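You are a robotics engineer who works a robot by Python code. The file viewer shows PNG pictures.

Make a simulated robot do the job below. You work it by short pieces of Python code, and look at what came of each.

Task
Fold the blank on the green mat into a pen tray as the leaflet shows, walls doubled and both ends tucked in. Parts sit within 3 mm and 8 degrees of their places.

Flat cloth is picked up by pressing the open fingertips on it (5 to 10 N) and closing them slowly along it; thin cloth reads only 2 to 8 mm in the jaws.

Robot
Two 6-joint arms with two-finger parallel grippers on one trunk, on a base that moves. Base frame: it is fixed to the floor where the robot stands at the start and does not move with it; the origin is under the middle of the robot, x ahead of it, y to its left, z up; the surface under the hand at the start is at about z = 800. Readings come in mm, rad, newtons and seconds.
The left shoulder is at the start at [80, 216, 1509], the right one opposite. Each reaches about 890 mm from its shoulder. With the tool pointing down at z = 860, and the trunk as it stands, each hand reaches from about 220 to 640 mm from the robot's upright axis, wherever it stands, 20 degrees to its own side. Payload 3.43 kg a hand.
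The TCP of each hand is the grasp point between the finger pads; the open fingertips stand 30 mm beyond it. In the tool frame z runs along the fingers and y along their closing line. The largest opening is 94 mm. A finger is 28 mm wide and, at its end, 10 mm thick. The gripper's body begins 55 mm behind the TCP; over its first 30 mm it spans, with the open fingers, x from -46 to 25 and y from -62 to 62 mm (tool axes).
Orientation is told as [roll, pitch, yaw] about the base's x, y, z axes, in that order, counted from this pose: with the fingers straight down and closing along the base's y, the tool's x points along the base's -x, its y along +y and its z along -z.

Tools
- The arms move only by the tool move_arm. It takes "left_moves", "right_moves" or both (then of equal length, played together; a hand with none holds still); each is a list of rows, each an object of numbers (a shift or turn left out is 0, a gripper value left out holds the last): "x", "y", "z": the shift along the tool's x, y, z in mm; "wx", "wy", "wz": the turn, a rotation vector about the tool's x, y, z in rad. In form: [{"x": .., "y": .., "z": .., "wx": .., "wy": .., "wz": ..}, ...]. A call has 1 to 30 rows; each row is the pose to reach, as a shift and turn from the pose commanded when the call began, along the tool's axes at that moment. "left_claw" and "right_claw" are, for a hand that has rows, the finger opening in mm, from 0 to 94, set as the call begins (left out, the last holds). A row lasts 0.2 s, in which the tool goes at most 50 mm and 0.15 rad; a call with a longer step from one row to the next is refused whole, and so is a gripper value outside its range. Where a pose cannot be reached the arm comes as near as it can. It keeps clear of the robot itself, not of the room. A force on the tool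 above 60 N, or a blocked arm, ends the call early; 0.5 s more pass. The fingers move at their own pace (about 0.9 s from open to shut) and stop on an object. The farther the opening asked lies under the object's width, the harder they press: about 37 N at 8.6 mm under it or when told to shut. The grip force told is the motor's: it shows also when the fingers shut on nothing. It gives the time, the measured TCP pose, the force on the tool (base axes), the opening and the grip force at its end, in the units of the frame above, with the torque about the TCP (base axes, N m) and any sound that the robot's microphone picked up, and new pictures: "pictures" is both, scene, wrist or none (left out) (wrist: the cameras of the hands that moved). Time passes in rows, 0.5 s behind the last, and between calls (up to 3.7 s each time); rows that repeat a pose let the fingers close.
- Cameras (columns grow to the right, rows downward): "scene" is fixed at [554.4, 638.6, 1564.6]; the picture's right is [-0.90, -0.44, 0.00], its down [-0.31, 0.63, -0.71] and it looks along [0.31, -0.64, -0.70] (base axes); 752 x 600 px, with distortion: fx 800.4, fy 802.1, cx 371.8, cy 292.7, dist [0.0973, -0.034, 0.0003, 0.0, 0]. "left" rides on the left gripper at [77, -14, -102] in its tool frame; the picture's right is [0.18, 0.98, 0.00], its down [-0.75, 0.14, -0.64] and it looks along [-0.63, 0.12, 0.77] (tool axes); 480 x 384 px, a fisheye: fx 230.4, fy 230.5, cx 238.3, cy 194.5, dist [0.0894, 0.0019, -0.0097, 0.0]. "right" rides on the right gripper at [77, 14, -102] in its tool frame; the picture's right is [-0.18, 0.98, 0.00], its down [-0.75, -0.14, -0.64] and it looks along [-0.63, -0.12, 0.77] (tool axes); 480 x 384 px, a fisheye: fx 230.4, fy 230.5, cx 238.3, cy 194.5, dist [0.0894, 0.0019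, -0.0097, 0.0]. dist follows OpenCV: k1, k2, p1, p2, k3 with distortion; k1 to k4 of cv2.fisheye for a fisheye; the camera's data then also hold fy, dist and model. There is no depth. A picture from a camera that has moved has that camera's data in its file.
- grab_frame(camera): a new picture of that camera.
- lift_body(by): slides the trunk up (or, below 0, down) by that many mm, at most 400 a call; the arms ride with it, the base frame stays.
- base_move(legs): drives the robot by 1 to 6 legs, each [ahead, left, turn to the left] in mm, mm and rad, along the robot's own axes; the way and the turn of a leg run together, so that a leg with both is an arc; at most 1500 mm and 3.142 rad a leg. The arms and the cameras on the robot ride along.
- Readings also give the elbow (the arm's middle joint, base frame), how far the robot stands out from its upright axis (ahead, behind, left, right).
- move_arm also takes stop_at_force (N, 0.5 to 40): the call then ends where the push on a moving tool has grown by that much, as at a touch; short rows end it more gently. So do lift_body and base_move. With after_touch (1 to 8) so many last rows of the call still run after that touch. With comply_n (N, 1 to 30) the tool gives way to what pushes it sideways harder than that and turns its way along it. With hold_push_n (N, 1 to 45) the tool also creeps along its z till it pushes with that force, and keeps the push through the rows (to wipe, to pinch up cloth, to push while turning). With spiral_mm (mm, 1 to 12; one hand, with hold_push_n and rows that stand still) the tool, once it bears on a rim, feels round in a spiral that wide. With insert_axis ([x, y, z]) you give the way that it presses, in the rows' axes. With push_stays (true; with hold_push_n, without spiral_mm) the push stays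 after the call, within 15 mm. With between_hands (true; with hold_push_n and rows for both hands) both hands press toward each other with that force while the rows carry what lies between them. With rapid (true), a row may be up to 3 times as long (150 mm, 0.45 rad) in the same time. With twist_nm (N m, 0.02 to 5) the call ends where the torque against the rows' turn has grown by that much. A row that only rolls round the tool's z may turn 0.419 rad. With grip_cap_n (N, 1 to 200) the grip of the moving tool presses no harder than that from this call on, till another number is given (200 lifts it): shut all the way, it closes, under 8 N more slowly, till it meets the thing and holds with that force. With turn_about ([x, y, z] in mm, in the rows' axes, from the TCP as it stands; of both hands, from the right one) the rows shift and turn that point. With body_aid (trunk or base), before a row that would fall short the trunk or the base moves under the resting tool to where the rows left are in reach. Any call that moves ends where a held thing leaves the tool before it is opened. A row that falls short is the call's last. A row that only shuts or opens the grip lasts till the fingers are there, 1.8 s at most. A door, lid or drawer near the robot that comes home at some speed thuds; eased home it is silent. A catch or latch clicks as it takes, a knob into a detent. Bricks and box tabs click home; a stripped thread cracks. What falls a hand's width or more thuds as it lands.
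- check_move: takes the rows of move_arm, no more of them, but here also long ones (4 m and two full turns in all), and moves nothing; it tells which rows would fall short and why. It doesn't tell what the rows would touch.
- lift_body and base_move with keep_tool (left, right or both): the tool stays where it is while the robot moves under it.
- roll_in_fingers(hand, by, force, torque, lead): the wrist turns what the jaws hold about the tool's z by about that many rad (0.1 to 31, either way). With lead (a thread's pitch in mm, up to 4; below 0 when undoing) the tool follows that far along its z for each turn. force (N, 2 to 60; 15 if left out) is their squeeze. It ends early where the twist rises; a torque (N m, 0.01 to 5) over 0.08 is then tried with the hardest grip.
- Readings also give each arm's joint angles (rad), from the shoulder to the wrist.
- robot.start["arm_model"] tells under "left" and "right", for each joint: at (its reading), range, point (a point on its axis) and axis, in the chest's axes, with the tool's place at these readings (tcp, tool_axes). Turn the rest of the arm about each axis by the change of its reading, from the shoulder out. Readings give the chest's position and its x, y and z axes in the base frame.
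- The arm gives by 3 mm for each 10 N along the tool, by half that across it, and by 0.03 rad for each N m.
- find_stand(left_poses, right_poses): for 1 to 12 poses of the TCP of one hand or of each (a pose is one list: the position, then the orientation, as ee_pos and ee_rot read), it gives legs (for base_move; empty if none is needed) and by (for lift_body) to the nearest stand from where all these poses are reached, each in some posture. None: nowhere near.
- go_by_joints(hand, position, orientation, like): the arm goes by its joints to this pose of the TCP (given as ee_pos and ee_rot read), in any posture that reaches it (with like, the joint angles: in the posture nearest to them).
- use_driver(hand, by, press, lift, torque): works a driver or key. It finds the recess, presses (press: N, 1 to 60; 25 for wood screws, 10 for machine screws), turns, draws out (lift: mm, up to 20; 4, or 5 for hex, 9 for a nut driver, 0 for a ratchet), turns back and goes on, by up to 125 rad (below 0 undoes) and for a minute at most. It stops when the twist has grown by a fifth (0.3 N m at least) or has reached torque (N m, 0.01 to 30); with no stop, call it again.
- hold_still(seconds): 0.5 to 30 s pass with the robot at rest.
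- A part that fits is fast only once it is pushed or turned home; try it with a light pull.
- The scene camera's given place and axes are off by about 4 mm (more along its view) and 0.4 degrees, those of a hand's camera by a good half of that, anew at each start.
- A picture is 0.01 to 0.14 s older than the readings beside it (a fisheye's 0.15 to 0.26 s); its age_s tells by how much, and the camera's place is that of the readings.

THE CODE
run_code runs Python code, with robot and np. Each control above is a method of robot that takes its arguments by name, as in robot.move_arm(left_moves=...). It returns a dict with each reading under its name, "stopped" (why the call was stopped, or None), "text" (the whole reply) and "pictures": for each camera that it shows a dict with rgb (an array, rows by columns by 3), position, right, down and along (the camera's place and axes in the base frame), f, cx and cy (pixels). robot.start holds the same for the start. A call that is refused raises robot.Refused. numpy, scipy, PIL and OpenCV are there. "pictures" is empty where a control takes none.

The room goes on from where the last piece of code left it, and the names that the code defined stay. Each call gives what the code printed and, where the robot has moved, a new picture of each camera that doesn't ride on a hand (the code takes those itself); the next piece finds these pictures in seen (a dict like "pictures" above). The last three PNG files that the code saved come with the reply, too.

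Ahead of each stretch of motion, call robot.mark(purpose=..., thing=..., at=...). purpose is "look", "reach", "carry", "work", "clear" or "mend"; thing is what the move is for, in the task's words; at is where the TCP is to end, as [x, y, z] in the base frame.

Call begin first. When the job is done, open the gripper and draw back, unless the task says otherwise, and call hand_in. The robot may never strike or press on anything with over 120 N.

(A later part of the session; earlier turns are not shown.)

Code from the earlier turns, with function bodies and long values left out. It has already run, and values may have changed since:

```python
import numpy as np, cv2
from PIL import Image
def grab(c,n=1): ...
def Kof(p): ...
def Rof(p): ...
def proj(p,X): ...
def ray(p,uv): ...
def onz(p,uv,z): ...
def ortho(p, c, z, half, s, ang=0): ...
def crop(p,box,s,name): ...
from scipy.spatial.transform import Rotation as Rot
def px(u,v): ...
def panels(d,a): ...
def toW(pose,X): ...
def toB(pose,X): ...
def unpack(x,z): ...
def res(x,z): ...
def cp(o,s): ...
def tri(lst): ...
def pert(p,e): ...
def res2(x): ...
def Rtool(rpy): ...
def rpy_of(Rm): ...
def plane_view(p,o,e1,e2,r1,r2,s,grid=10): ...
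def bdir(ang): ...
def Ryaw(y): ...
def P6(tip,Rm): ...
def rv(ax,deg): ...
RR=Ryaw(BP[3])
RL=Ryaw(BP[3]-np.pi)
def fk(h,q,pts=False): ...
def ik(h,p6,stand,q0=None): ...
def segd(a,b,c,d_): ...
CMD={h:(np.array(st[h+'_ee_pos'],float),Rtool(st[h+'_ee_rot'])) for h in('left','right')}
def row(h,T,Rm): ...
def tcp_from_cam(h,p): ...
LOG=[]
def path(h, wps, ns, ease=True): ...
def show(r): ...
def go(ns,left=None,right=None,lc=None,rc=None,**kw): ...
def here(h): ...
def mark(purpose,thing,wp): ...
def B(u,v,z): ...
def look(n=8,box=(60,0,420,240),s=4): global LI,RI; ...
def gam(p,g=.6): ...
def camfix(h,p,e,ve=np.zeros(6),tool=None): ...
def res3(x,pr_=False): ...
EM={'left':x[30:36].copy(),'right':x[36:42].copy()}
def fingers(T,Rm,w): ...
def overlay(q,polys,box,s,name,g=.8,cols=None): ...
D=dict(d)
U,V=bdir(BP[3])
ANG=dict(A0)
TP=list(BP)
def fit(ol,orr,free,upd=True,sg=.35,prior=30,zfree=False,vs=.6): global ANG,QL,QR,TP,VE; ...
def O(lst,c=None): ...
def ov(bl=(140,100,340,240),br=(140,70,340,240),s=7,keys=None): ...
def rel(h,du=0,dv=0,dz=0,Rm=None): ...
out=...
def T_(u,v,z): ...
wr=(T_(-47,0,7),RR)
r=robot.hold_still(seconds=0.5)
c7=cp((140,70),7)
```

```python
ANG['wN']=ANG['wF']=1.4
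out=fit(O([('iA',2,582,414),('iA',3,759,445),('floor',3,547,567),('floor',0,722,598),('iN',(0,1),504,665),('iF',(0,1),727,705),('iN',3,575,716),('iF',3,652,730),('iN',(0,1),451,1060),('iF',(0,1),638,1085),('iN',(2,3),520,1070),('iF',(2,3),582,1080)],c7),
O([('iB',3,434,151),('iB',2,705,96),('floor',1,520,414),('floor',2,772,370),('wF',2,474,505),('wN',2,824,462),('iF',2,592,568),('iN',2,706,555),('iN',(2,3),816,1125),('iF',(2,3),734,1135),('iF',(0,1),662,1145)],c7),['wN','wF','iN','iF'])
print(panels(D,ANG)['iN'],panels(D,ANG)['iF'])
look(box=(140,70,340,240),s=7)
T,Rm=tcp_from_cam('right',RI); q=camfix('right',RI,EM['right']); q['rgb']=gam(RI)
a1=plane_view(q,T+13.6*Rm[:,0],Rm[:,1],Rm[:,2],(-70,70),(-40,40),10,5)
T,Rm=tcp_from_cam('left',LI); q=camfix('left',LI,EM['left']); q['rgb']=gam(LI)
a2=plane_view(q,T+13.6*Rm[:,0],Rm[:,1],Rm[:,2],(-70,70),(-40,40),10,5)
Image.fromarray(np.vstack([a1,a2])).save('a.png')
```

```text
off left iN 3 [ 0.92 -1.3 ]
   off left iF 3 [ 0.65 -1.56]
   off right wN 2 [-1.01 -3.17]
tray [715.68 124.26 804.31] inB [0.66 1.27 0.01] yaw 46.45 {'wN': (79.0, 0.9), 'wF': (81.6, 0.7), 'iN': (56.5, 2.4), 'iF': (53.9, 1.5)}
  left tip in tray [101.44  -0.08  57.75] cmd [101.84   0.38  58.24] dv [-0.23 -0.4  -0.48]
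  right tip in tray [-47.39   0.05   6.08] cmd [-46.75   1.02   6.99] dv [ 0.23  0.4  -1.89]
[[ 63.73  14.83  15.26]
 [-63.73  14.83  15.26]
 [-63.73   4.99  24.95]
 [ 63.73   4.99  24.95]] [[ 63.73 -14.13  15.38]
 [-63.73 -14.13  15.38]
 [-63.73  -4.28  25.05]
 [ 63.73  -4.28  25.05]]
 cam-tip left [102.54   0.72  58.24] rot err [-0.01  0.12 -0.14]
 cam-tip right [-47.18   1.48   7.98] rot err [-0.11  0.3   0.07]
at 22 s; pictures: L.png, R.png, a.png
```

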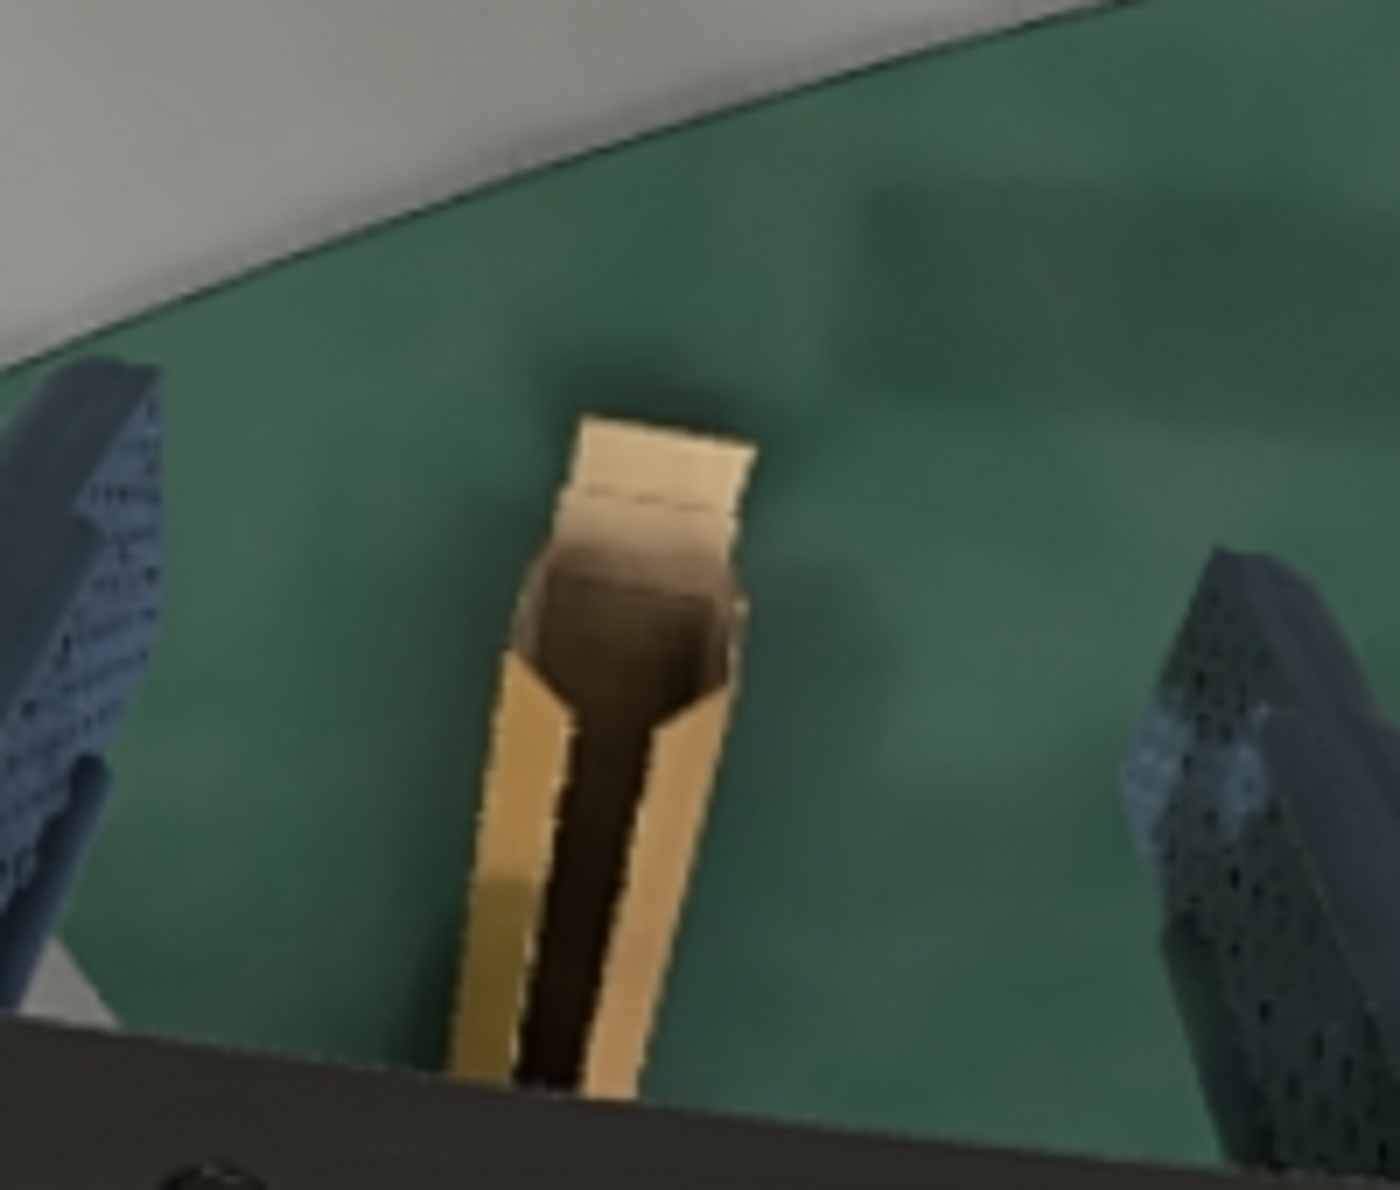

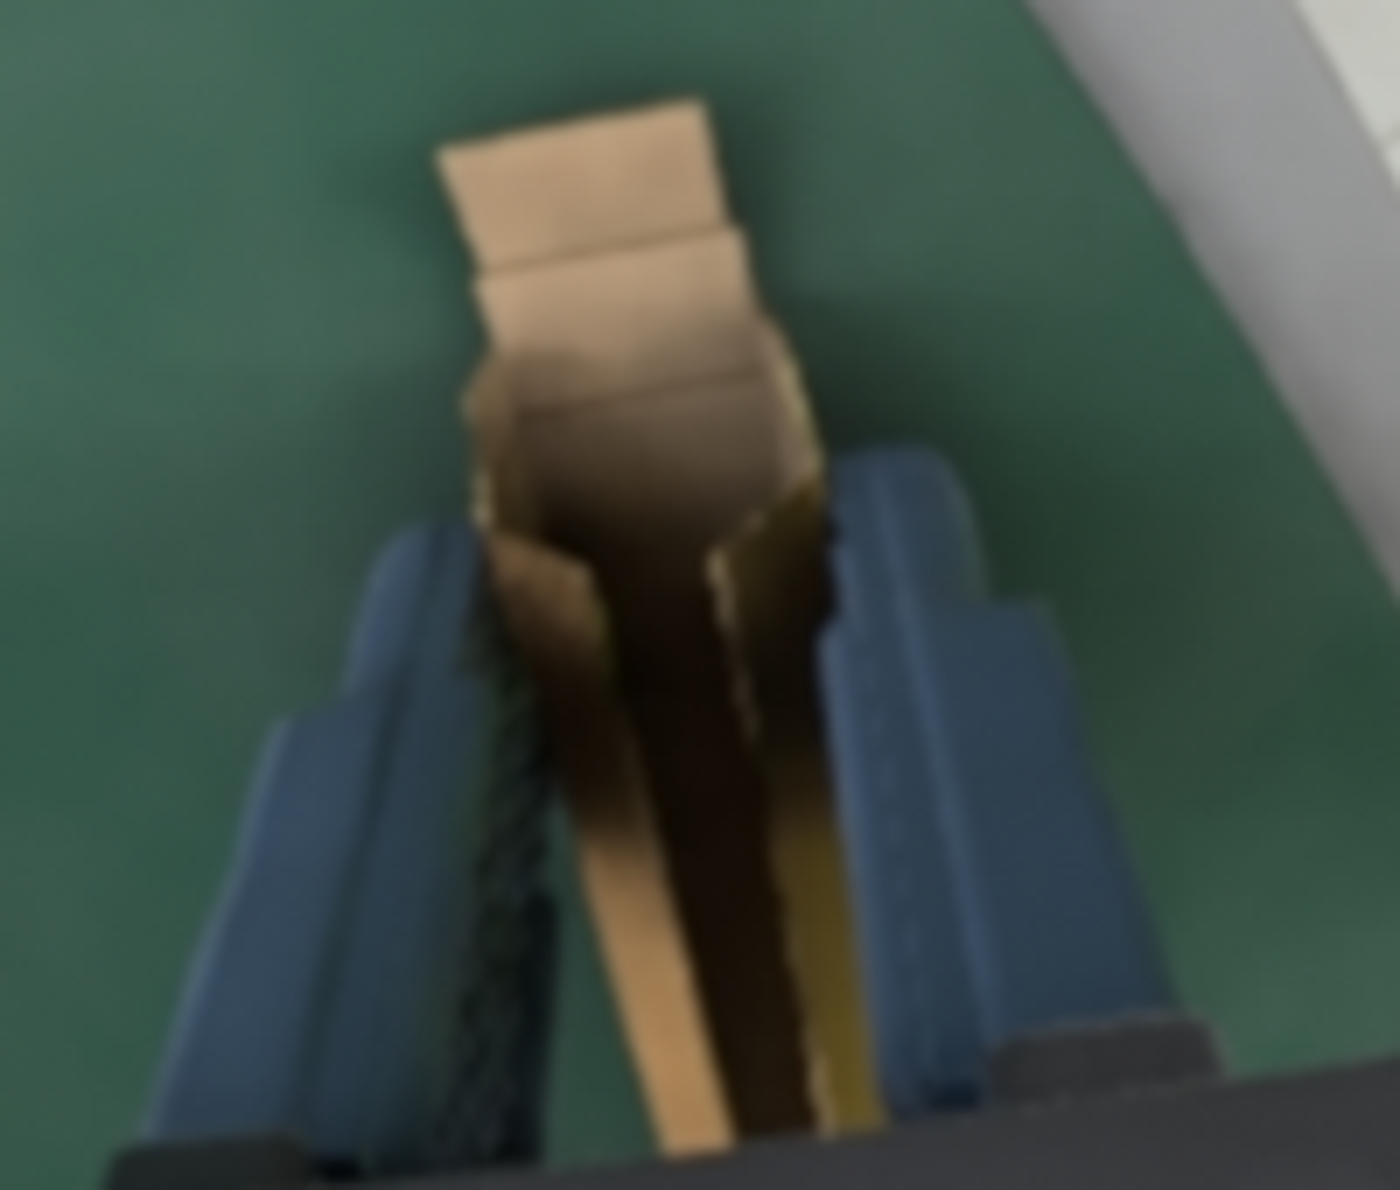

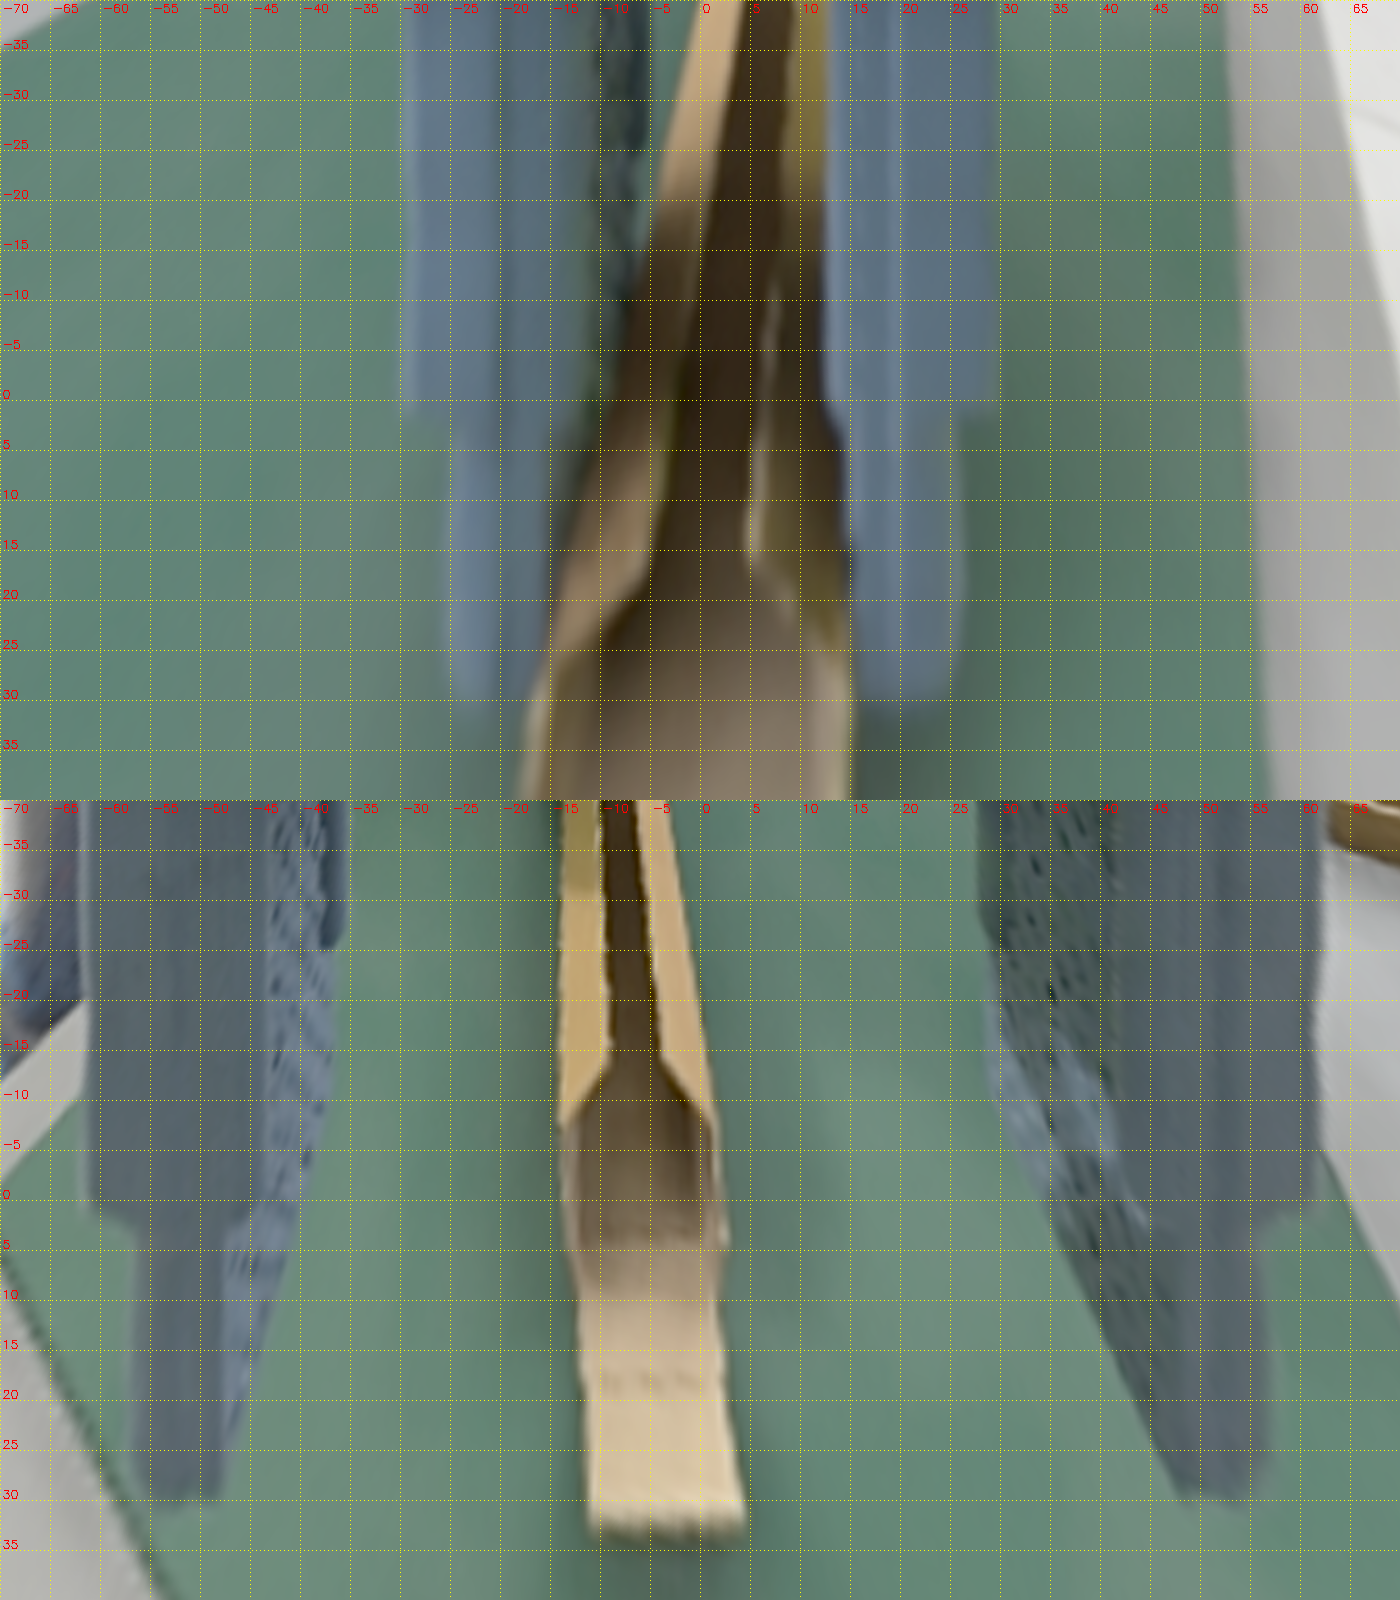

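```python
RL15=rv(V,15)@RL
def low(u,v,z,Rm,sx=1): return (T_(u,v,z)-sx*14*Rm[:,0],Rm)   # place the fingertip's camera-side edge
print(RL15)
wl=low(55,0,30,RL15)
mark('reach','inner strips of the long walls',wl)
r=go([6,3],left=[wl,wl],lc=0,grip_cap_n=10)
look(box=(140,70,340,240),s=7)
```

```text
[[ 0.66  0.73 -0.18]
 [ 0.7  -0.69 -0.19]
 [-0.26  0.   -0.97]]
t: 22.2
left_ee_pos: [785.9, 198.4, 891.4]
left_ee_rot: [-0.004, -0.005, -2.325]
left_wrist_force: [-0.3, -1.1, -0.7]
left_wrist_torque: [0.01, -0.03, -0.03]
left_grip_width: 94.1
left_grasp_force: 0.1
left_joint angles: [-0.065, 0.244, 0.0, 1.506, 0.003, -1.758, -2.054]
left_elbow: [481.0, 281.0, 1072.9]
right_ee_pos: [684.9, 90.6, 841.5]
right_ee_rot: [0.004, 0.007, 0.813]
right_wrist_force: [0.7, 0.1, -0.4]
right_wrist_torque: [0.0, 0.01, 0.0]
right_grip_width: 26.7
right_grasp_force: 0.1
right_joint angles: [-0.651, 0.288, 0.0, 1.288, 0.0, -1.583, -0.367]
right_elbow: [398.9, -44.9, 1079.9]
left joints allow a turn about the tool's z of: [0.873, -5.061]
trunk travel left (down, up): [-750.0, 90.0]
robot x, y, heading: [238.9, 123.7, -0.201]
stands out: [582.0, 369.0, 377.0, 383.0]
chest position: [239.3, 121.7, 1419.4]
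chest axes: [[0.9792, -0.2027, -0.0002], [0.2027, 0.9792, -0.0001], [0.0002, 0.0, 1.0]]
stopped in row 1 (right hand): the held thing left the tool; the commanded pose is now the measured one
t 22.2 stopped stopped in row 1 (right hand): the held thing left the tool; the commanded pose is now the measured one []
  left tipB [102.62   0.99  57.11] cmd [42.13  0.98 33.63] F [-0.3, -1.1, -0.7] w 94.1 g 0.1
  right tipB [-45.16   0.77   7.21] cmd [-46.09   2.56   7.  ] F [0.7, 0.1, -0.4] w 26.7 g 0.1
 cam-tip left [100.66  -0.73  58.47] rot err [ 0.03 14.66 -0.21]
 cam-tip right [-46.83   1.23   7.54] rot err [-0.13  0.33  0.06]
at 22 s; pictures: scene, L.png, R.png
```

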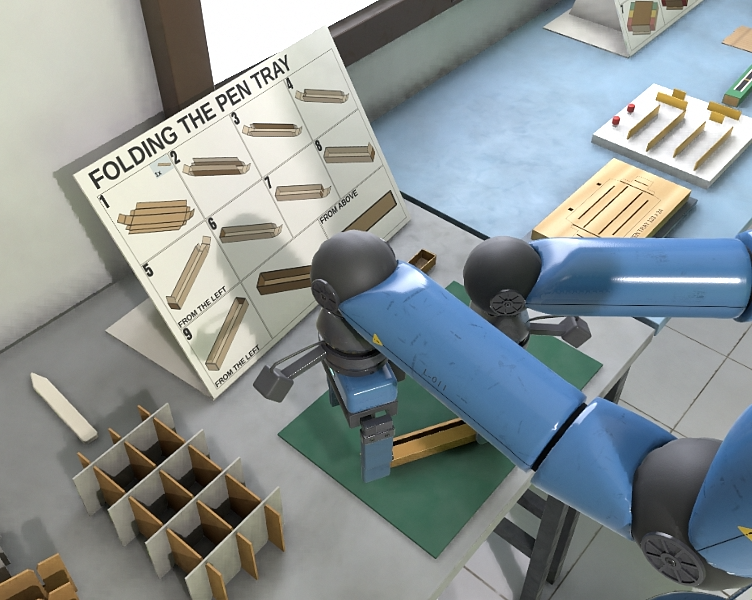

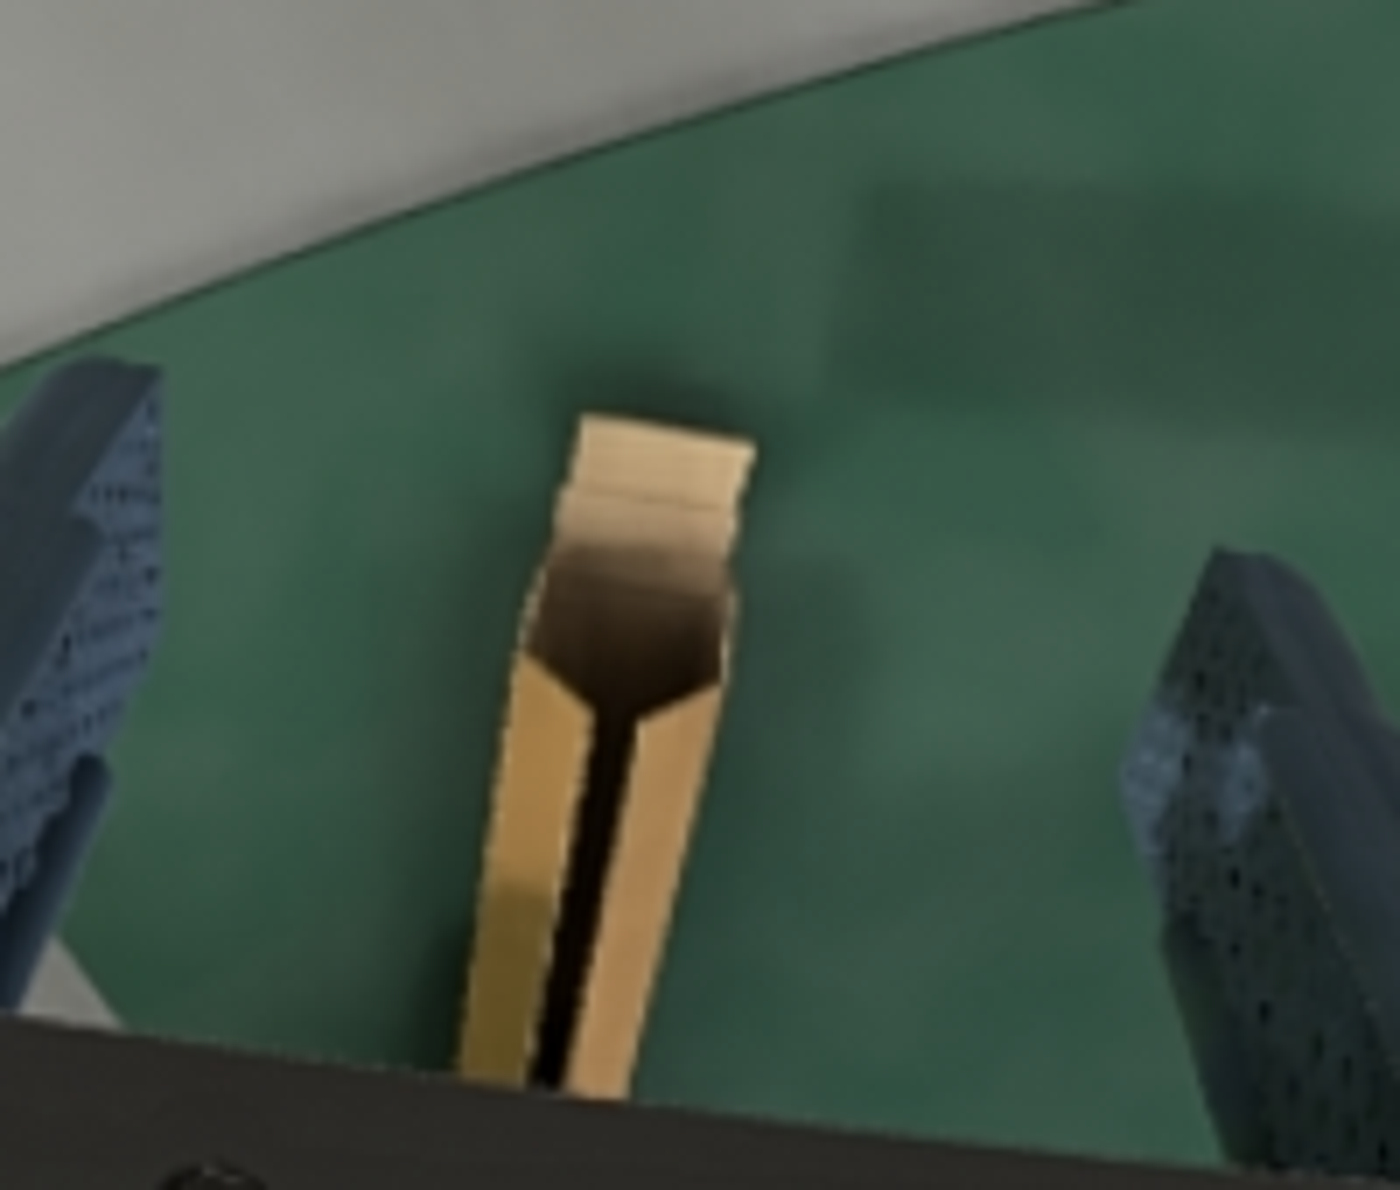

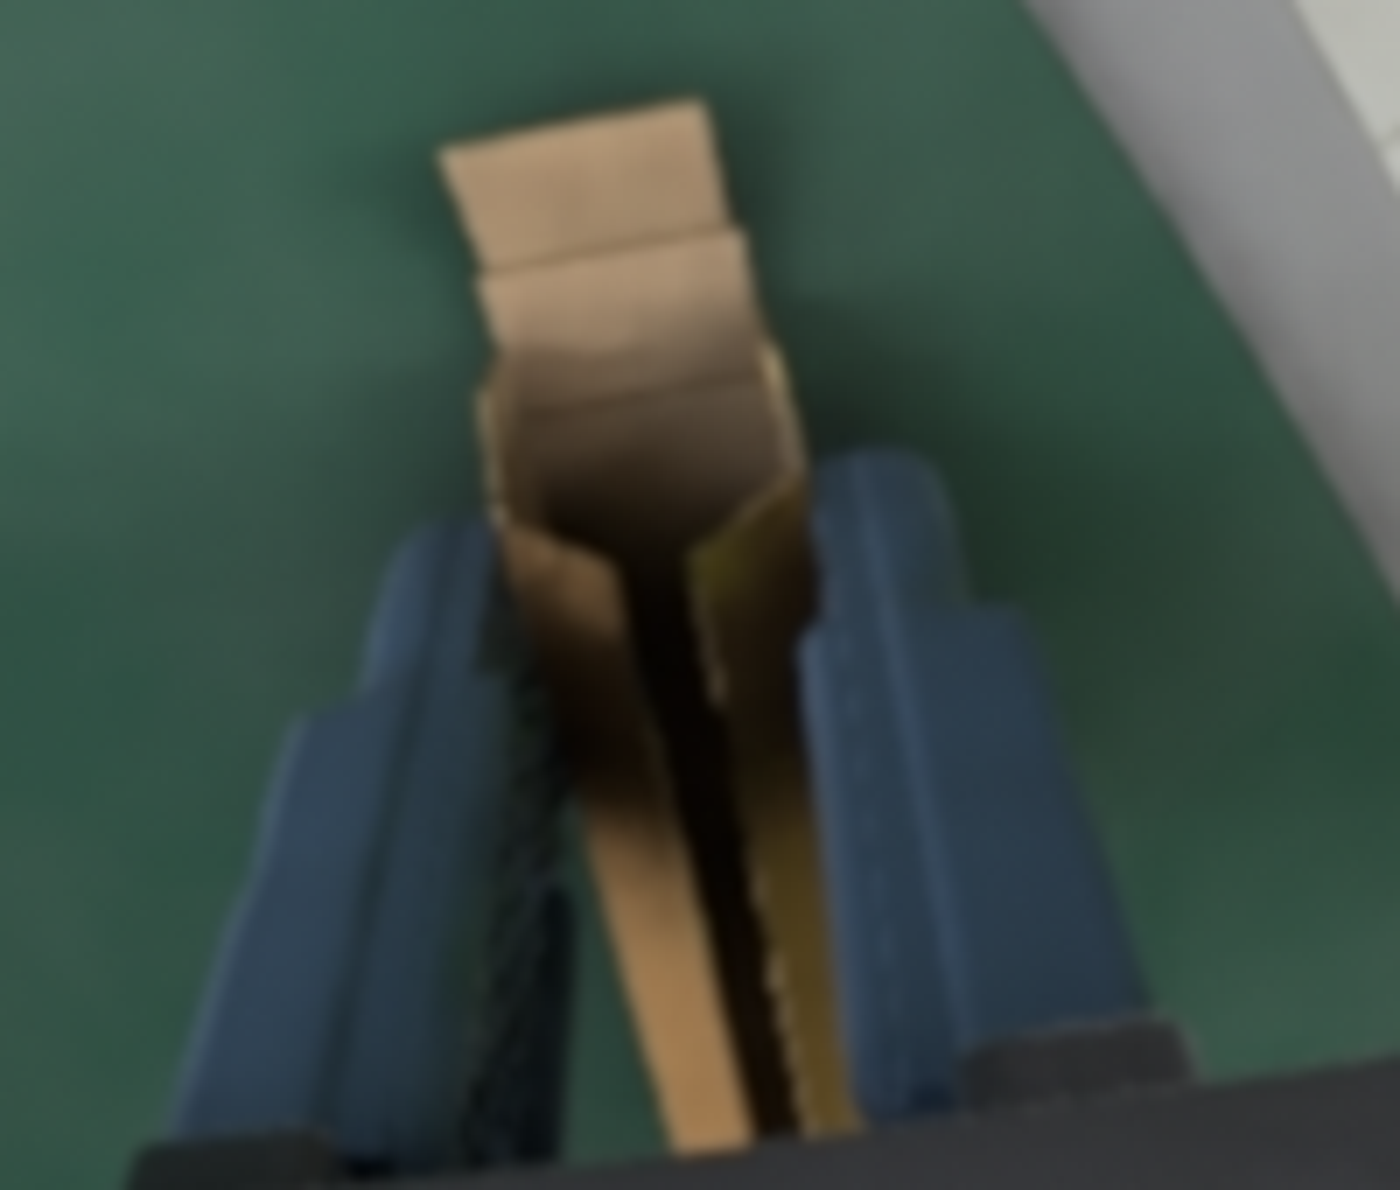

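```python
def resync(h,r):
    p=robot.grab_frame(camera=h)['pictures'][h]; T,Rm=tcp_from_cam(h,p)
    R2_=Rtool(r[h+'_ee_rot']); CMD[h]=((T+np.array(r[h+'_ee_pos']))/2,Rot.from_matrix([Rm,R2_]).mean().as_matrix())
def go(ns,left=None,right=None,lc=None,rc=None,**kw):
    args=dict(kw); ends={}
    for h,w,c in(('left',left,lc),('right',right,rc)):
        if w is None: continue
        ps=path(h,w,ns if len(w)==len(ns) else [sum(ns)]); args[h+'_moves']=[row(h,*p) for p in ps]; ends[h]=ps[-1]
        if c is not None: args[h+'_claw']=c
    r=robot.move_arm(**args); LOG.append(r)
    for h in ends:
        if r['stopped']: resync(h,r)
        else: CMD[h]=ends[h]
    show(r); return r
resync('left',r)
mark('reach','inner strips of the long walls',wl)
r=go([6,3],left=[wl,wl],lc=0,grip_cap_n=10)
look(box=(140,70,340,240),s=7)
```

```text
t 26.7 stopped None []
  left tipB [43.31  1.12 32.84] cmd [42.13  0.98 33.63] F [0.9, 0.0, -0.5] w 24.9 g 0.0
  right tipB [-45.16   0.77   7.21] cmd [-46.09   2.56   7.  ] F [-0.5, 1.2, -0.5] w 26.7 g 0.0
 cam-tip left [42.78  1.47 35.27] rot err [-0.22 -0.09 -0.15]
 cam-tip right [-46.89   1.27   7.55] rot err [-0.12  0.32  0.07]
at 27 s; pictures: scene, L.png, R.png
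```

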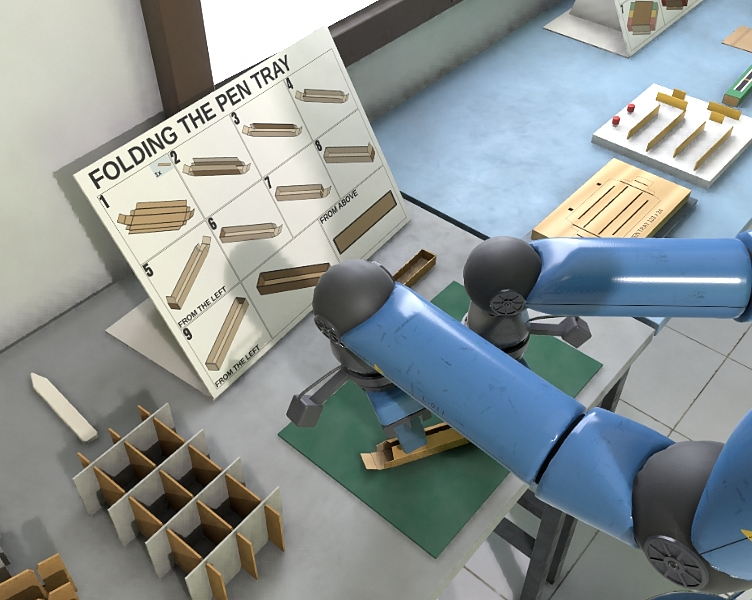

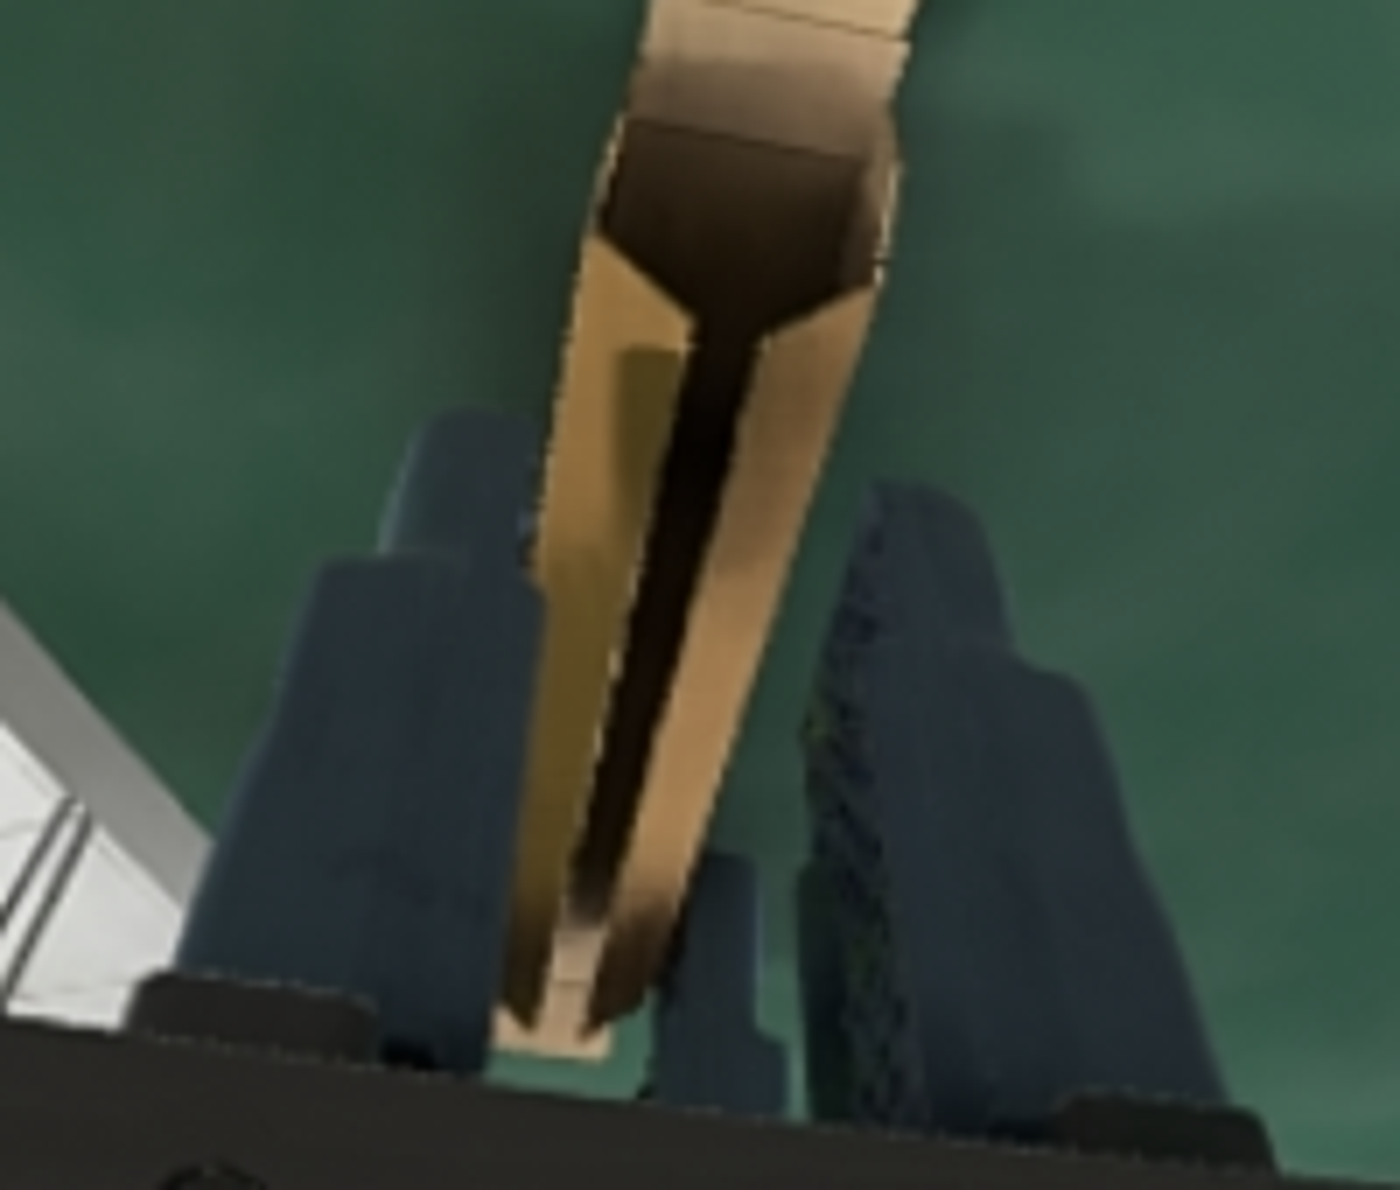

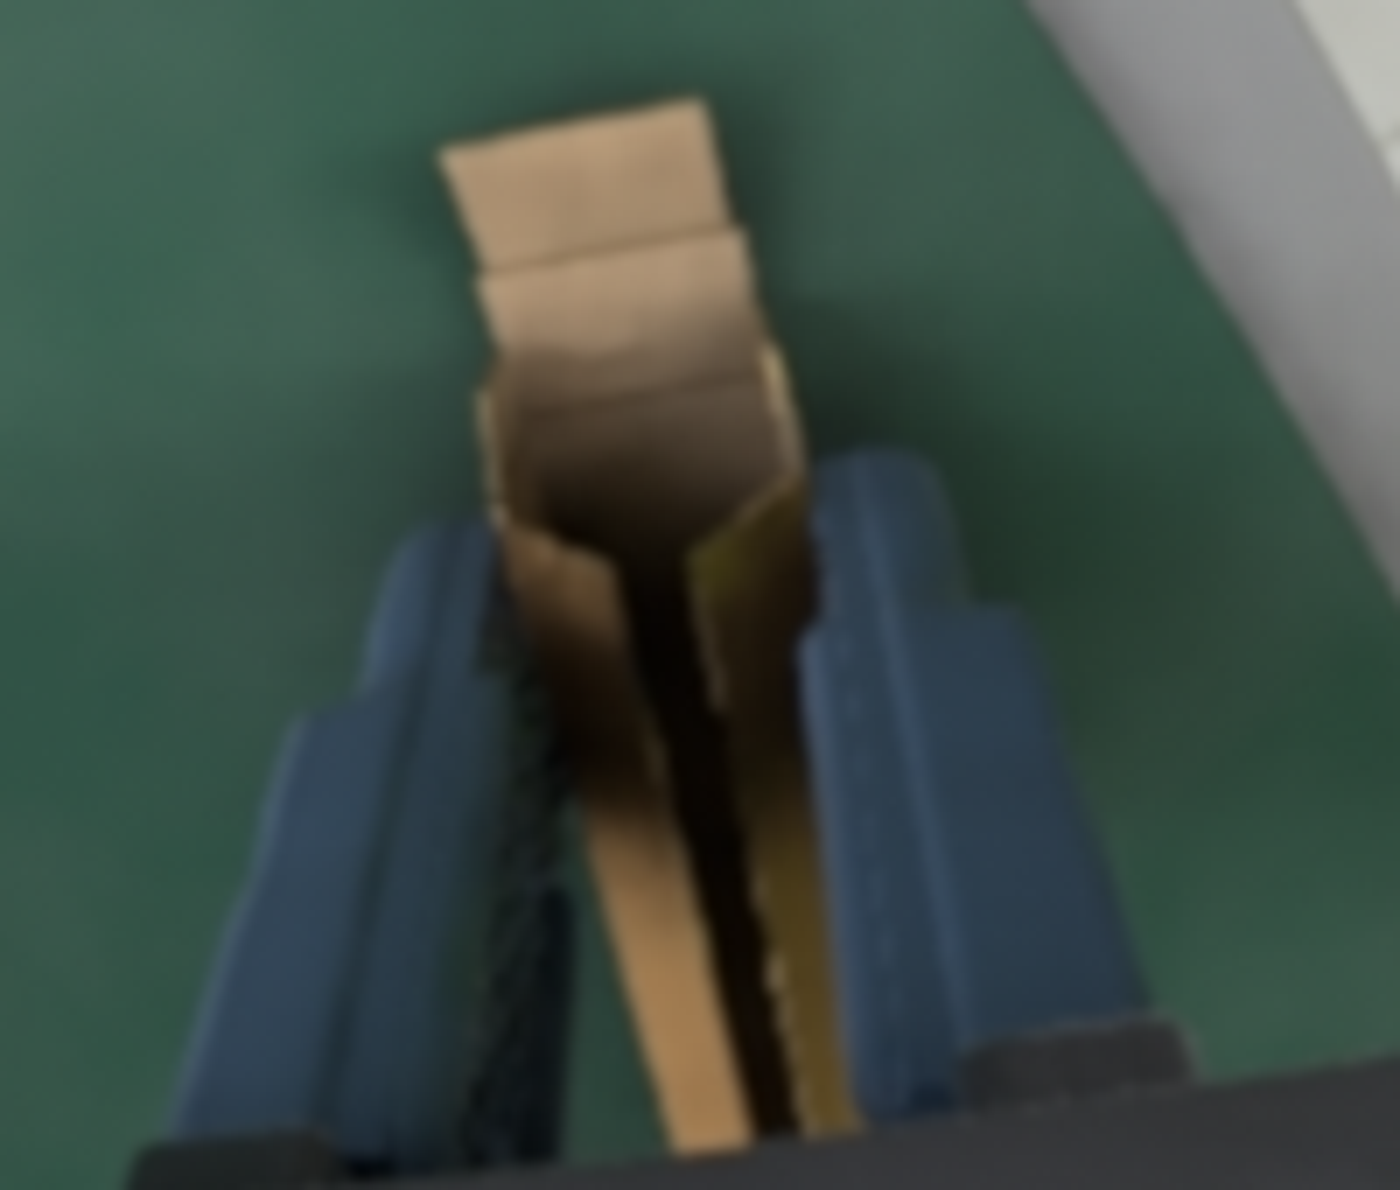

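```python
out=fit(O([('floor',3,627,114),('floor',0,868,159),('wA',3,911,41),('iN',(0,1),585,245),('iF',(0,1),876,300),('iN',3,696,318),('iF',3,758,333),('iN',2,538,1032),('iF',2,581,1040),('iN',(0,1),535,540),('iF',(0,1),700,860)],c7),
O([('iB',3,436,151),('iB',2,706,96),('floor',1,521,416),('floor',2,770,372),('iF',2,618,564),('iN',2,686,555),('iN',(2,3),801,1125),('iF',(2,3),753,1135),('iF',(0,1),674,1145)],c7),['wN','wF','iN','iF'])
print(panels(D,ANG)['iN'],panels(D,ANG)['iF'])
look(box=(140,40,340,240),s=7); c7b=cp((140,40),7)
```

```text
off left floor 0 [-0.1  1.1]
   off left iF 3 [ 0.93 -1.14]
tray [716.01 124.67 804.3 ] inB [1.18 1.31 0.01] yaw 46.66 {'wN': (84.4, 0.8), 'wF': (85.2, 0.8), 'iN': (53.2, 1.8), 'iF': (53.5, 1.7)}
  left tip in tray [41.07  0.2  34.26] cmd [40.95 -0.24 33.62] dv [-0.32 -0.41 -1.  ]
  right tip in tray [-47.55  -0.09   6.82] cmd [-47.28   1.15   6.99] dv [ 0.32  0.41 -0.71]
[[ 63.73  13.37  15.48]
 [-63.73  13.37  15.48]
 [-63.73   3.17  24.78]
 [ 63.73   3.17  24.78]] [[ 63.73 -13.15  15.5 ]
 [-63.73 -13.15  15.5 ]
 [-63.73  -2.78  24.61]
 [ 63.73  -2.78  24.61]]
 cam-tip left [42.09  1.12 34.91] rot err [-0.15 -0.16 -0.06]
 cam-tip right [-46.89   1.29   7.55] rot err [-0.12  0.32  0.07]
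at 28 s; pictures: L.png, R.png
```

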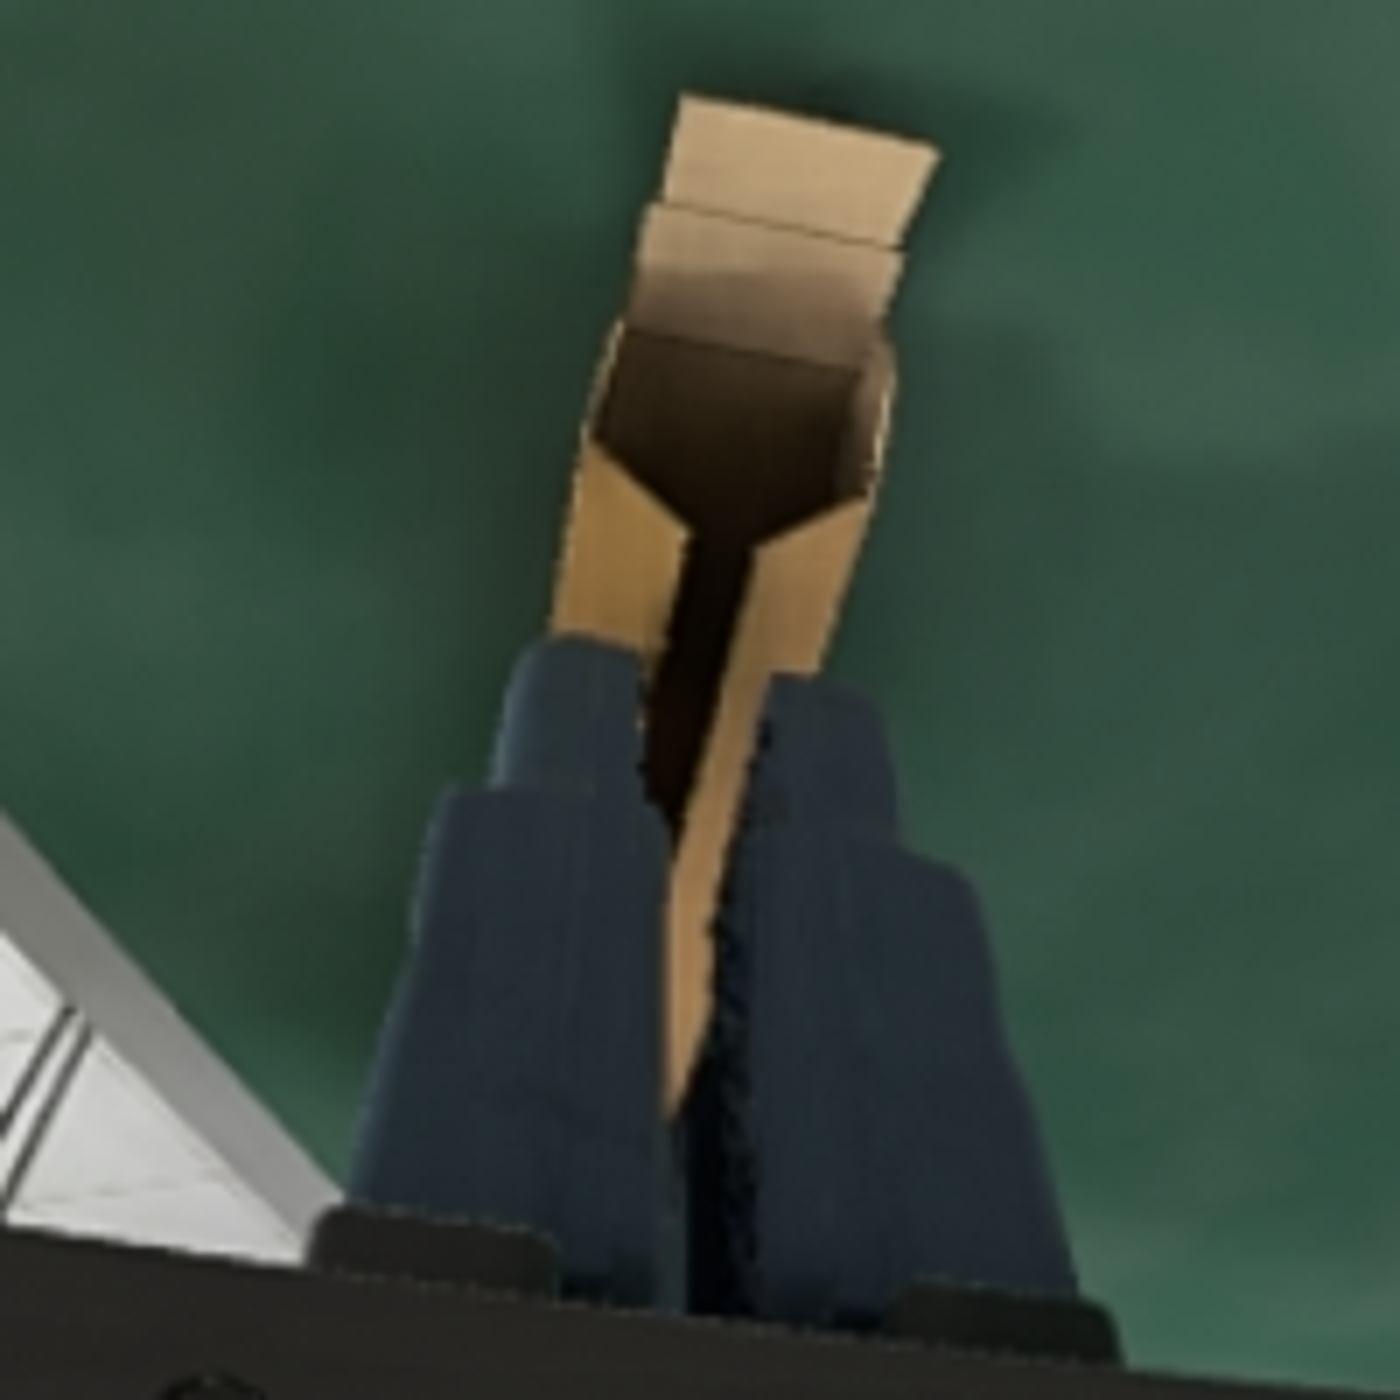

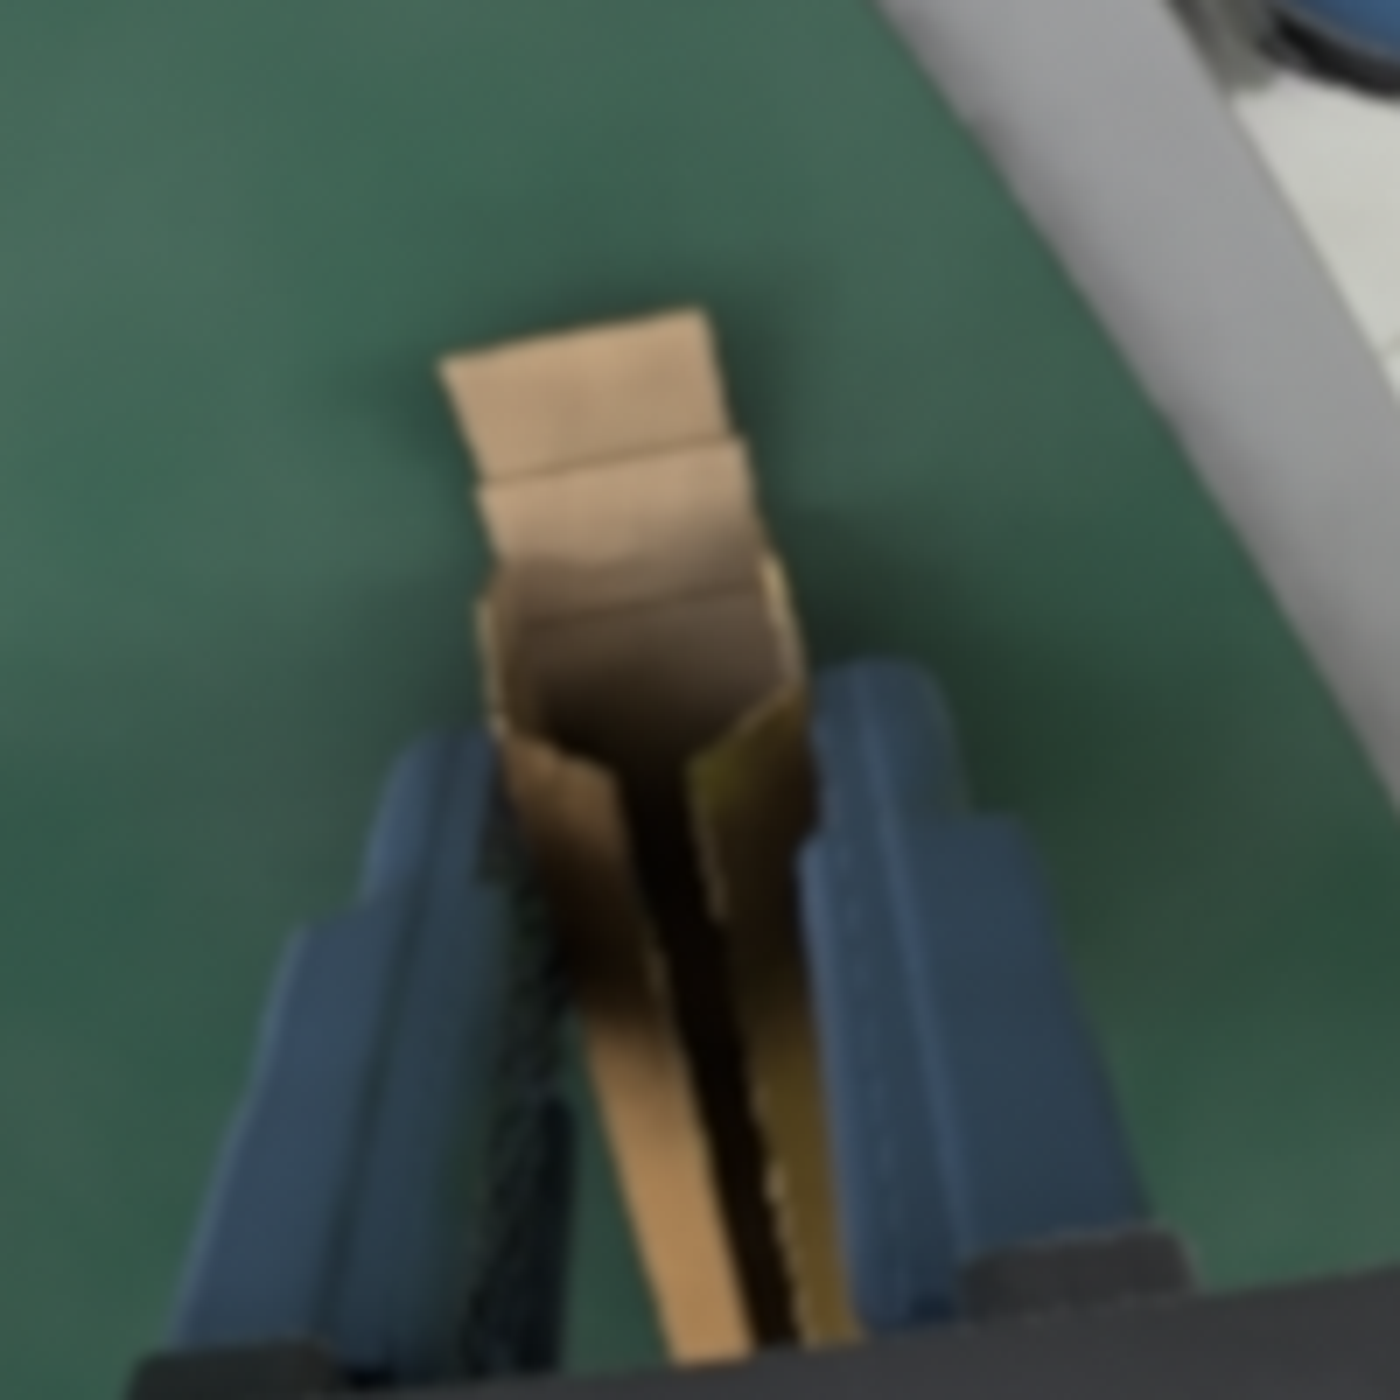

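```python
CMD['left']=(out['left'],CMD['left'][1]); CMD['right']=(out['right'],CMD['right'][1])
wl=low(55,0,27,RL15)
mark('reach','inner strips of the long walls',wl)
r=go([2,3],left=[wl,wl],lc=0)
look(box=(140,40,340,240),s=7)
```

```text
t 29.0 stopped None []
  left tipB [43.66  1.1  28.74] cmd [42.66  1.21 30.63] F [-0.1, -0.7, -1.0] w 0.0 g 22.7
  right tipB [-45.16   0.77   7.21] cmd [-46.2    1.26   6.83] F [-0.4, -1.0, -0.1] w 26.7 g 0.4
 cam-tip left [43.54  0.65 29.17] rot err [-0.13 -0.09 -0.04]
 cam-tip right [-46.89   1.28   7.55] rot err [-0.12  0.32  0.06]
at 29 s; pictures: scene, L.png, R.png
```

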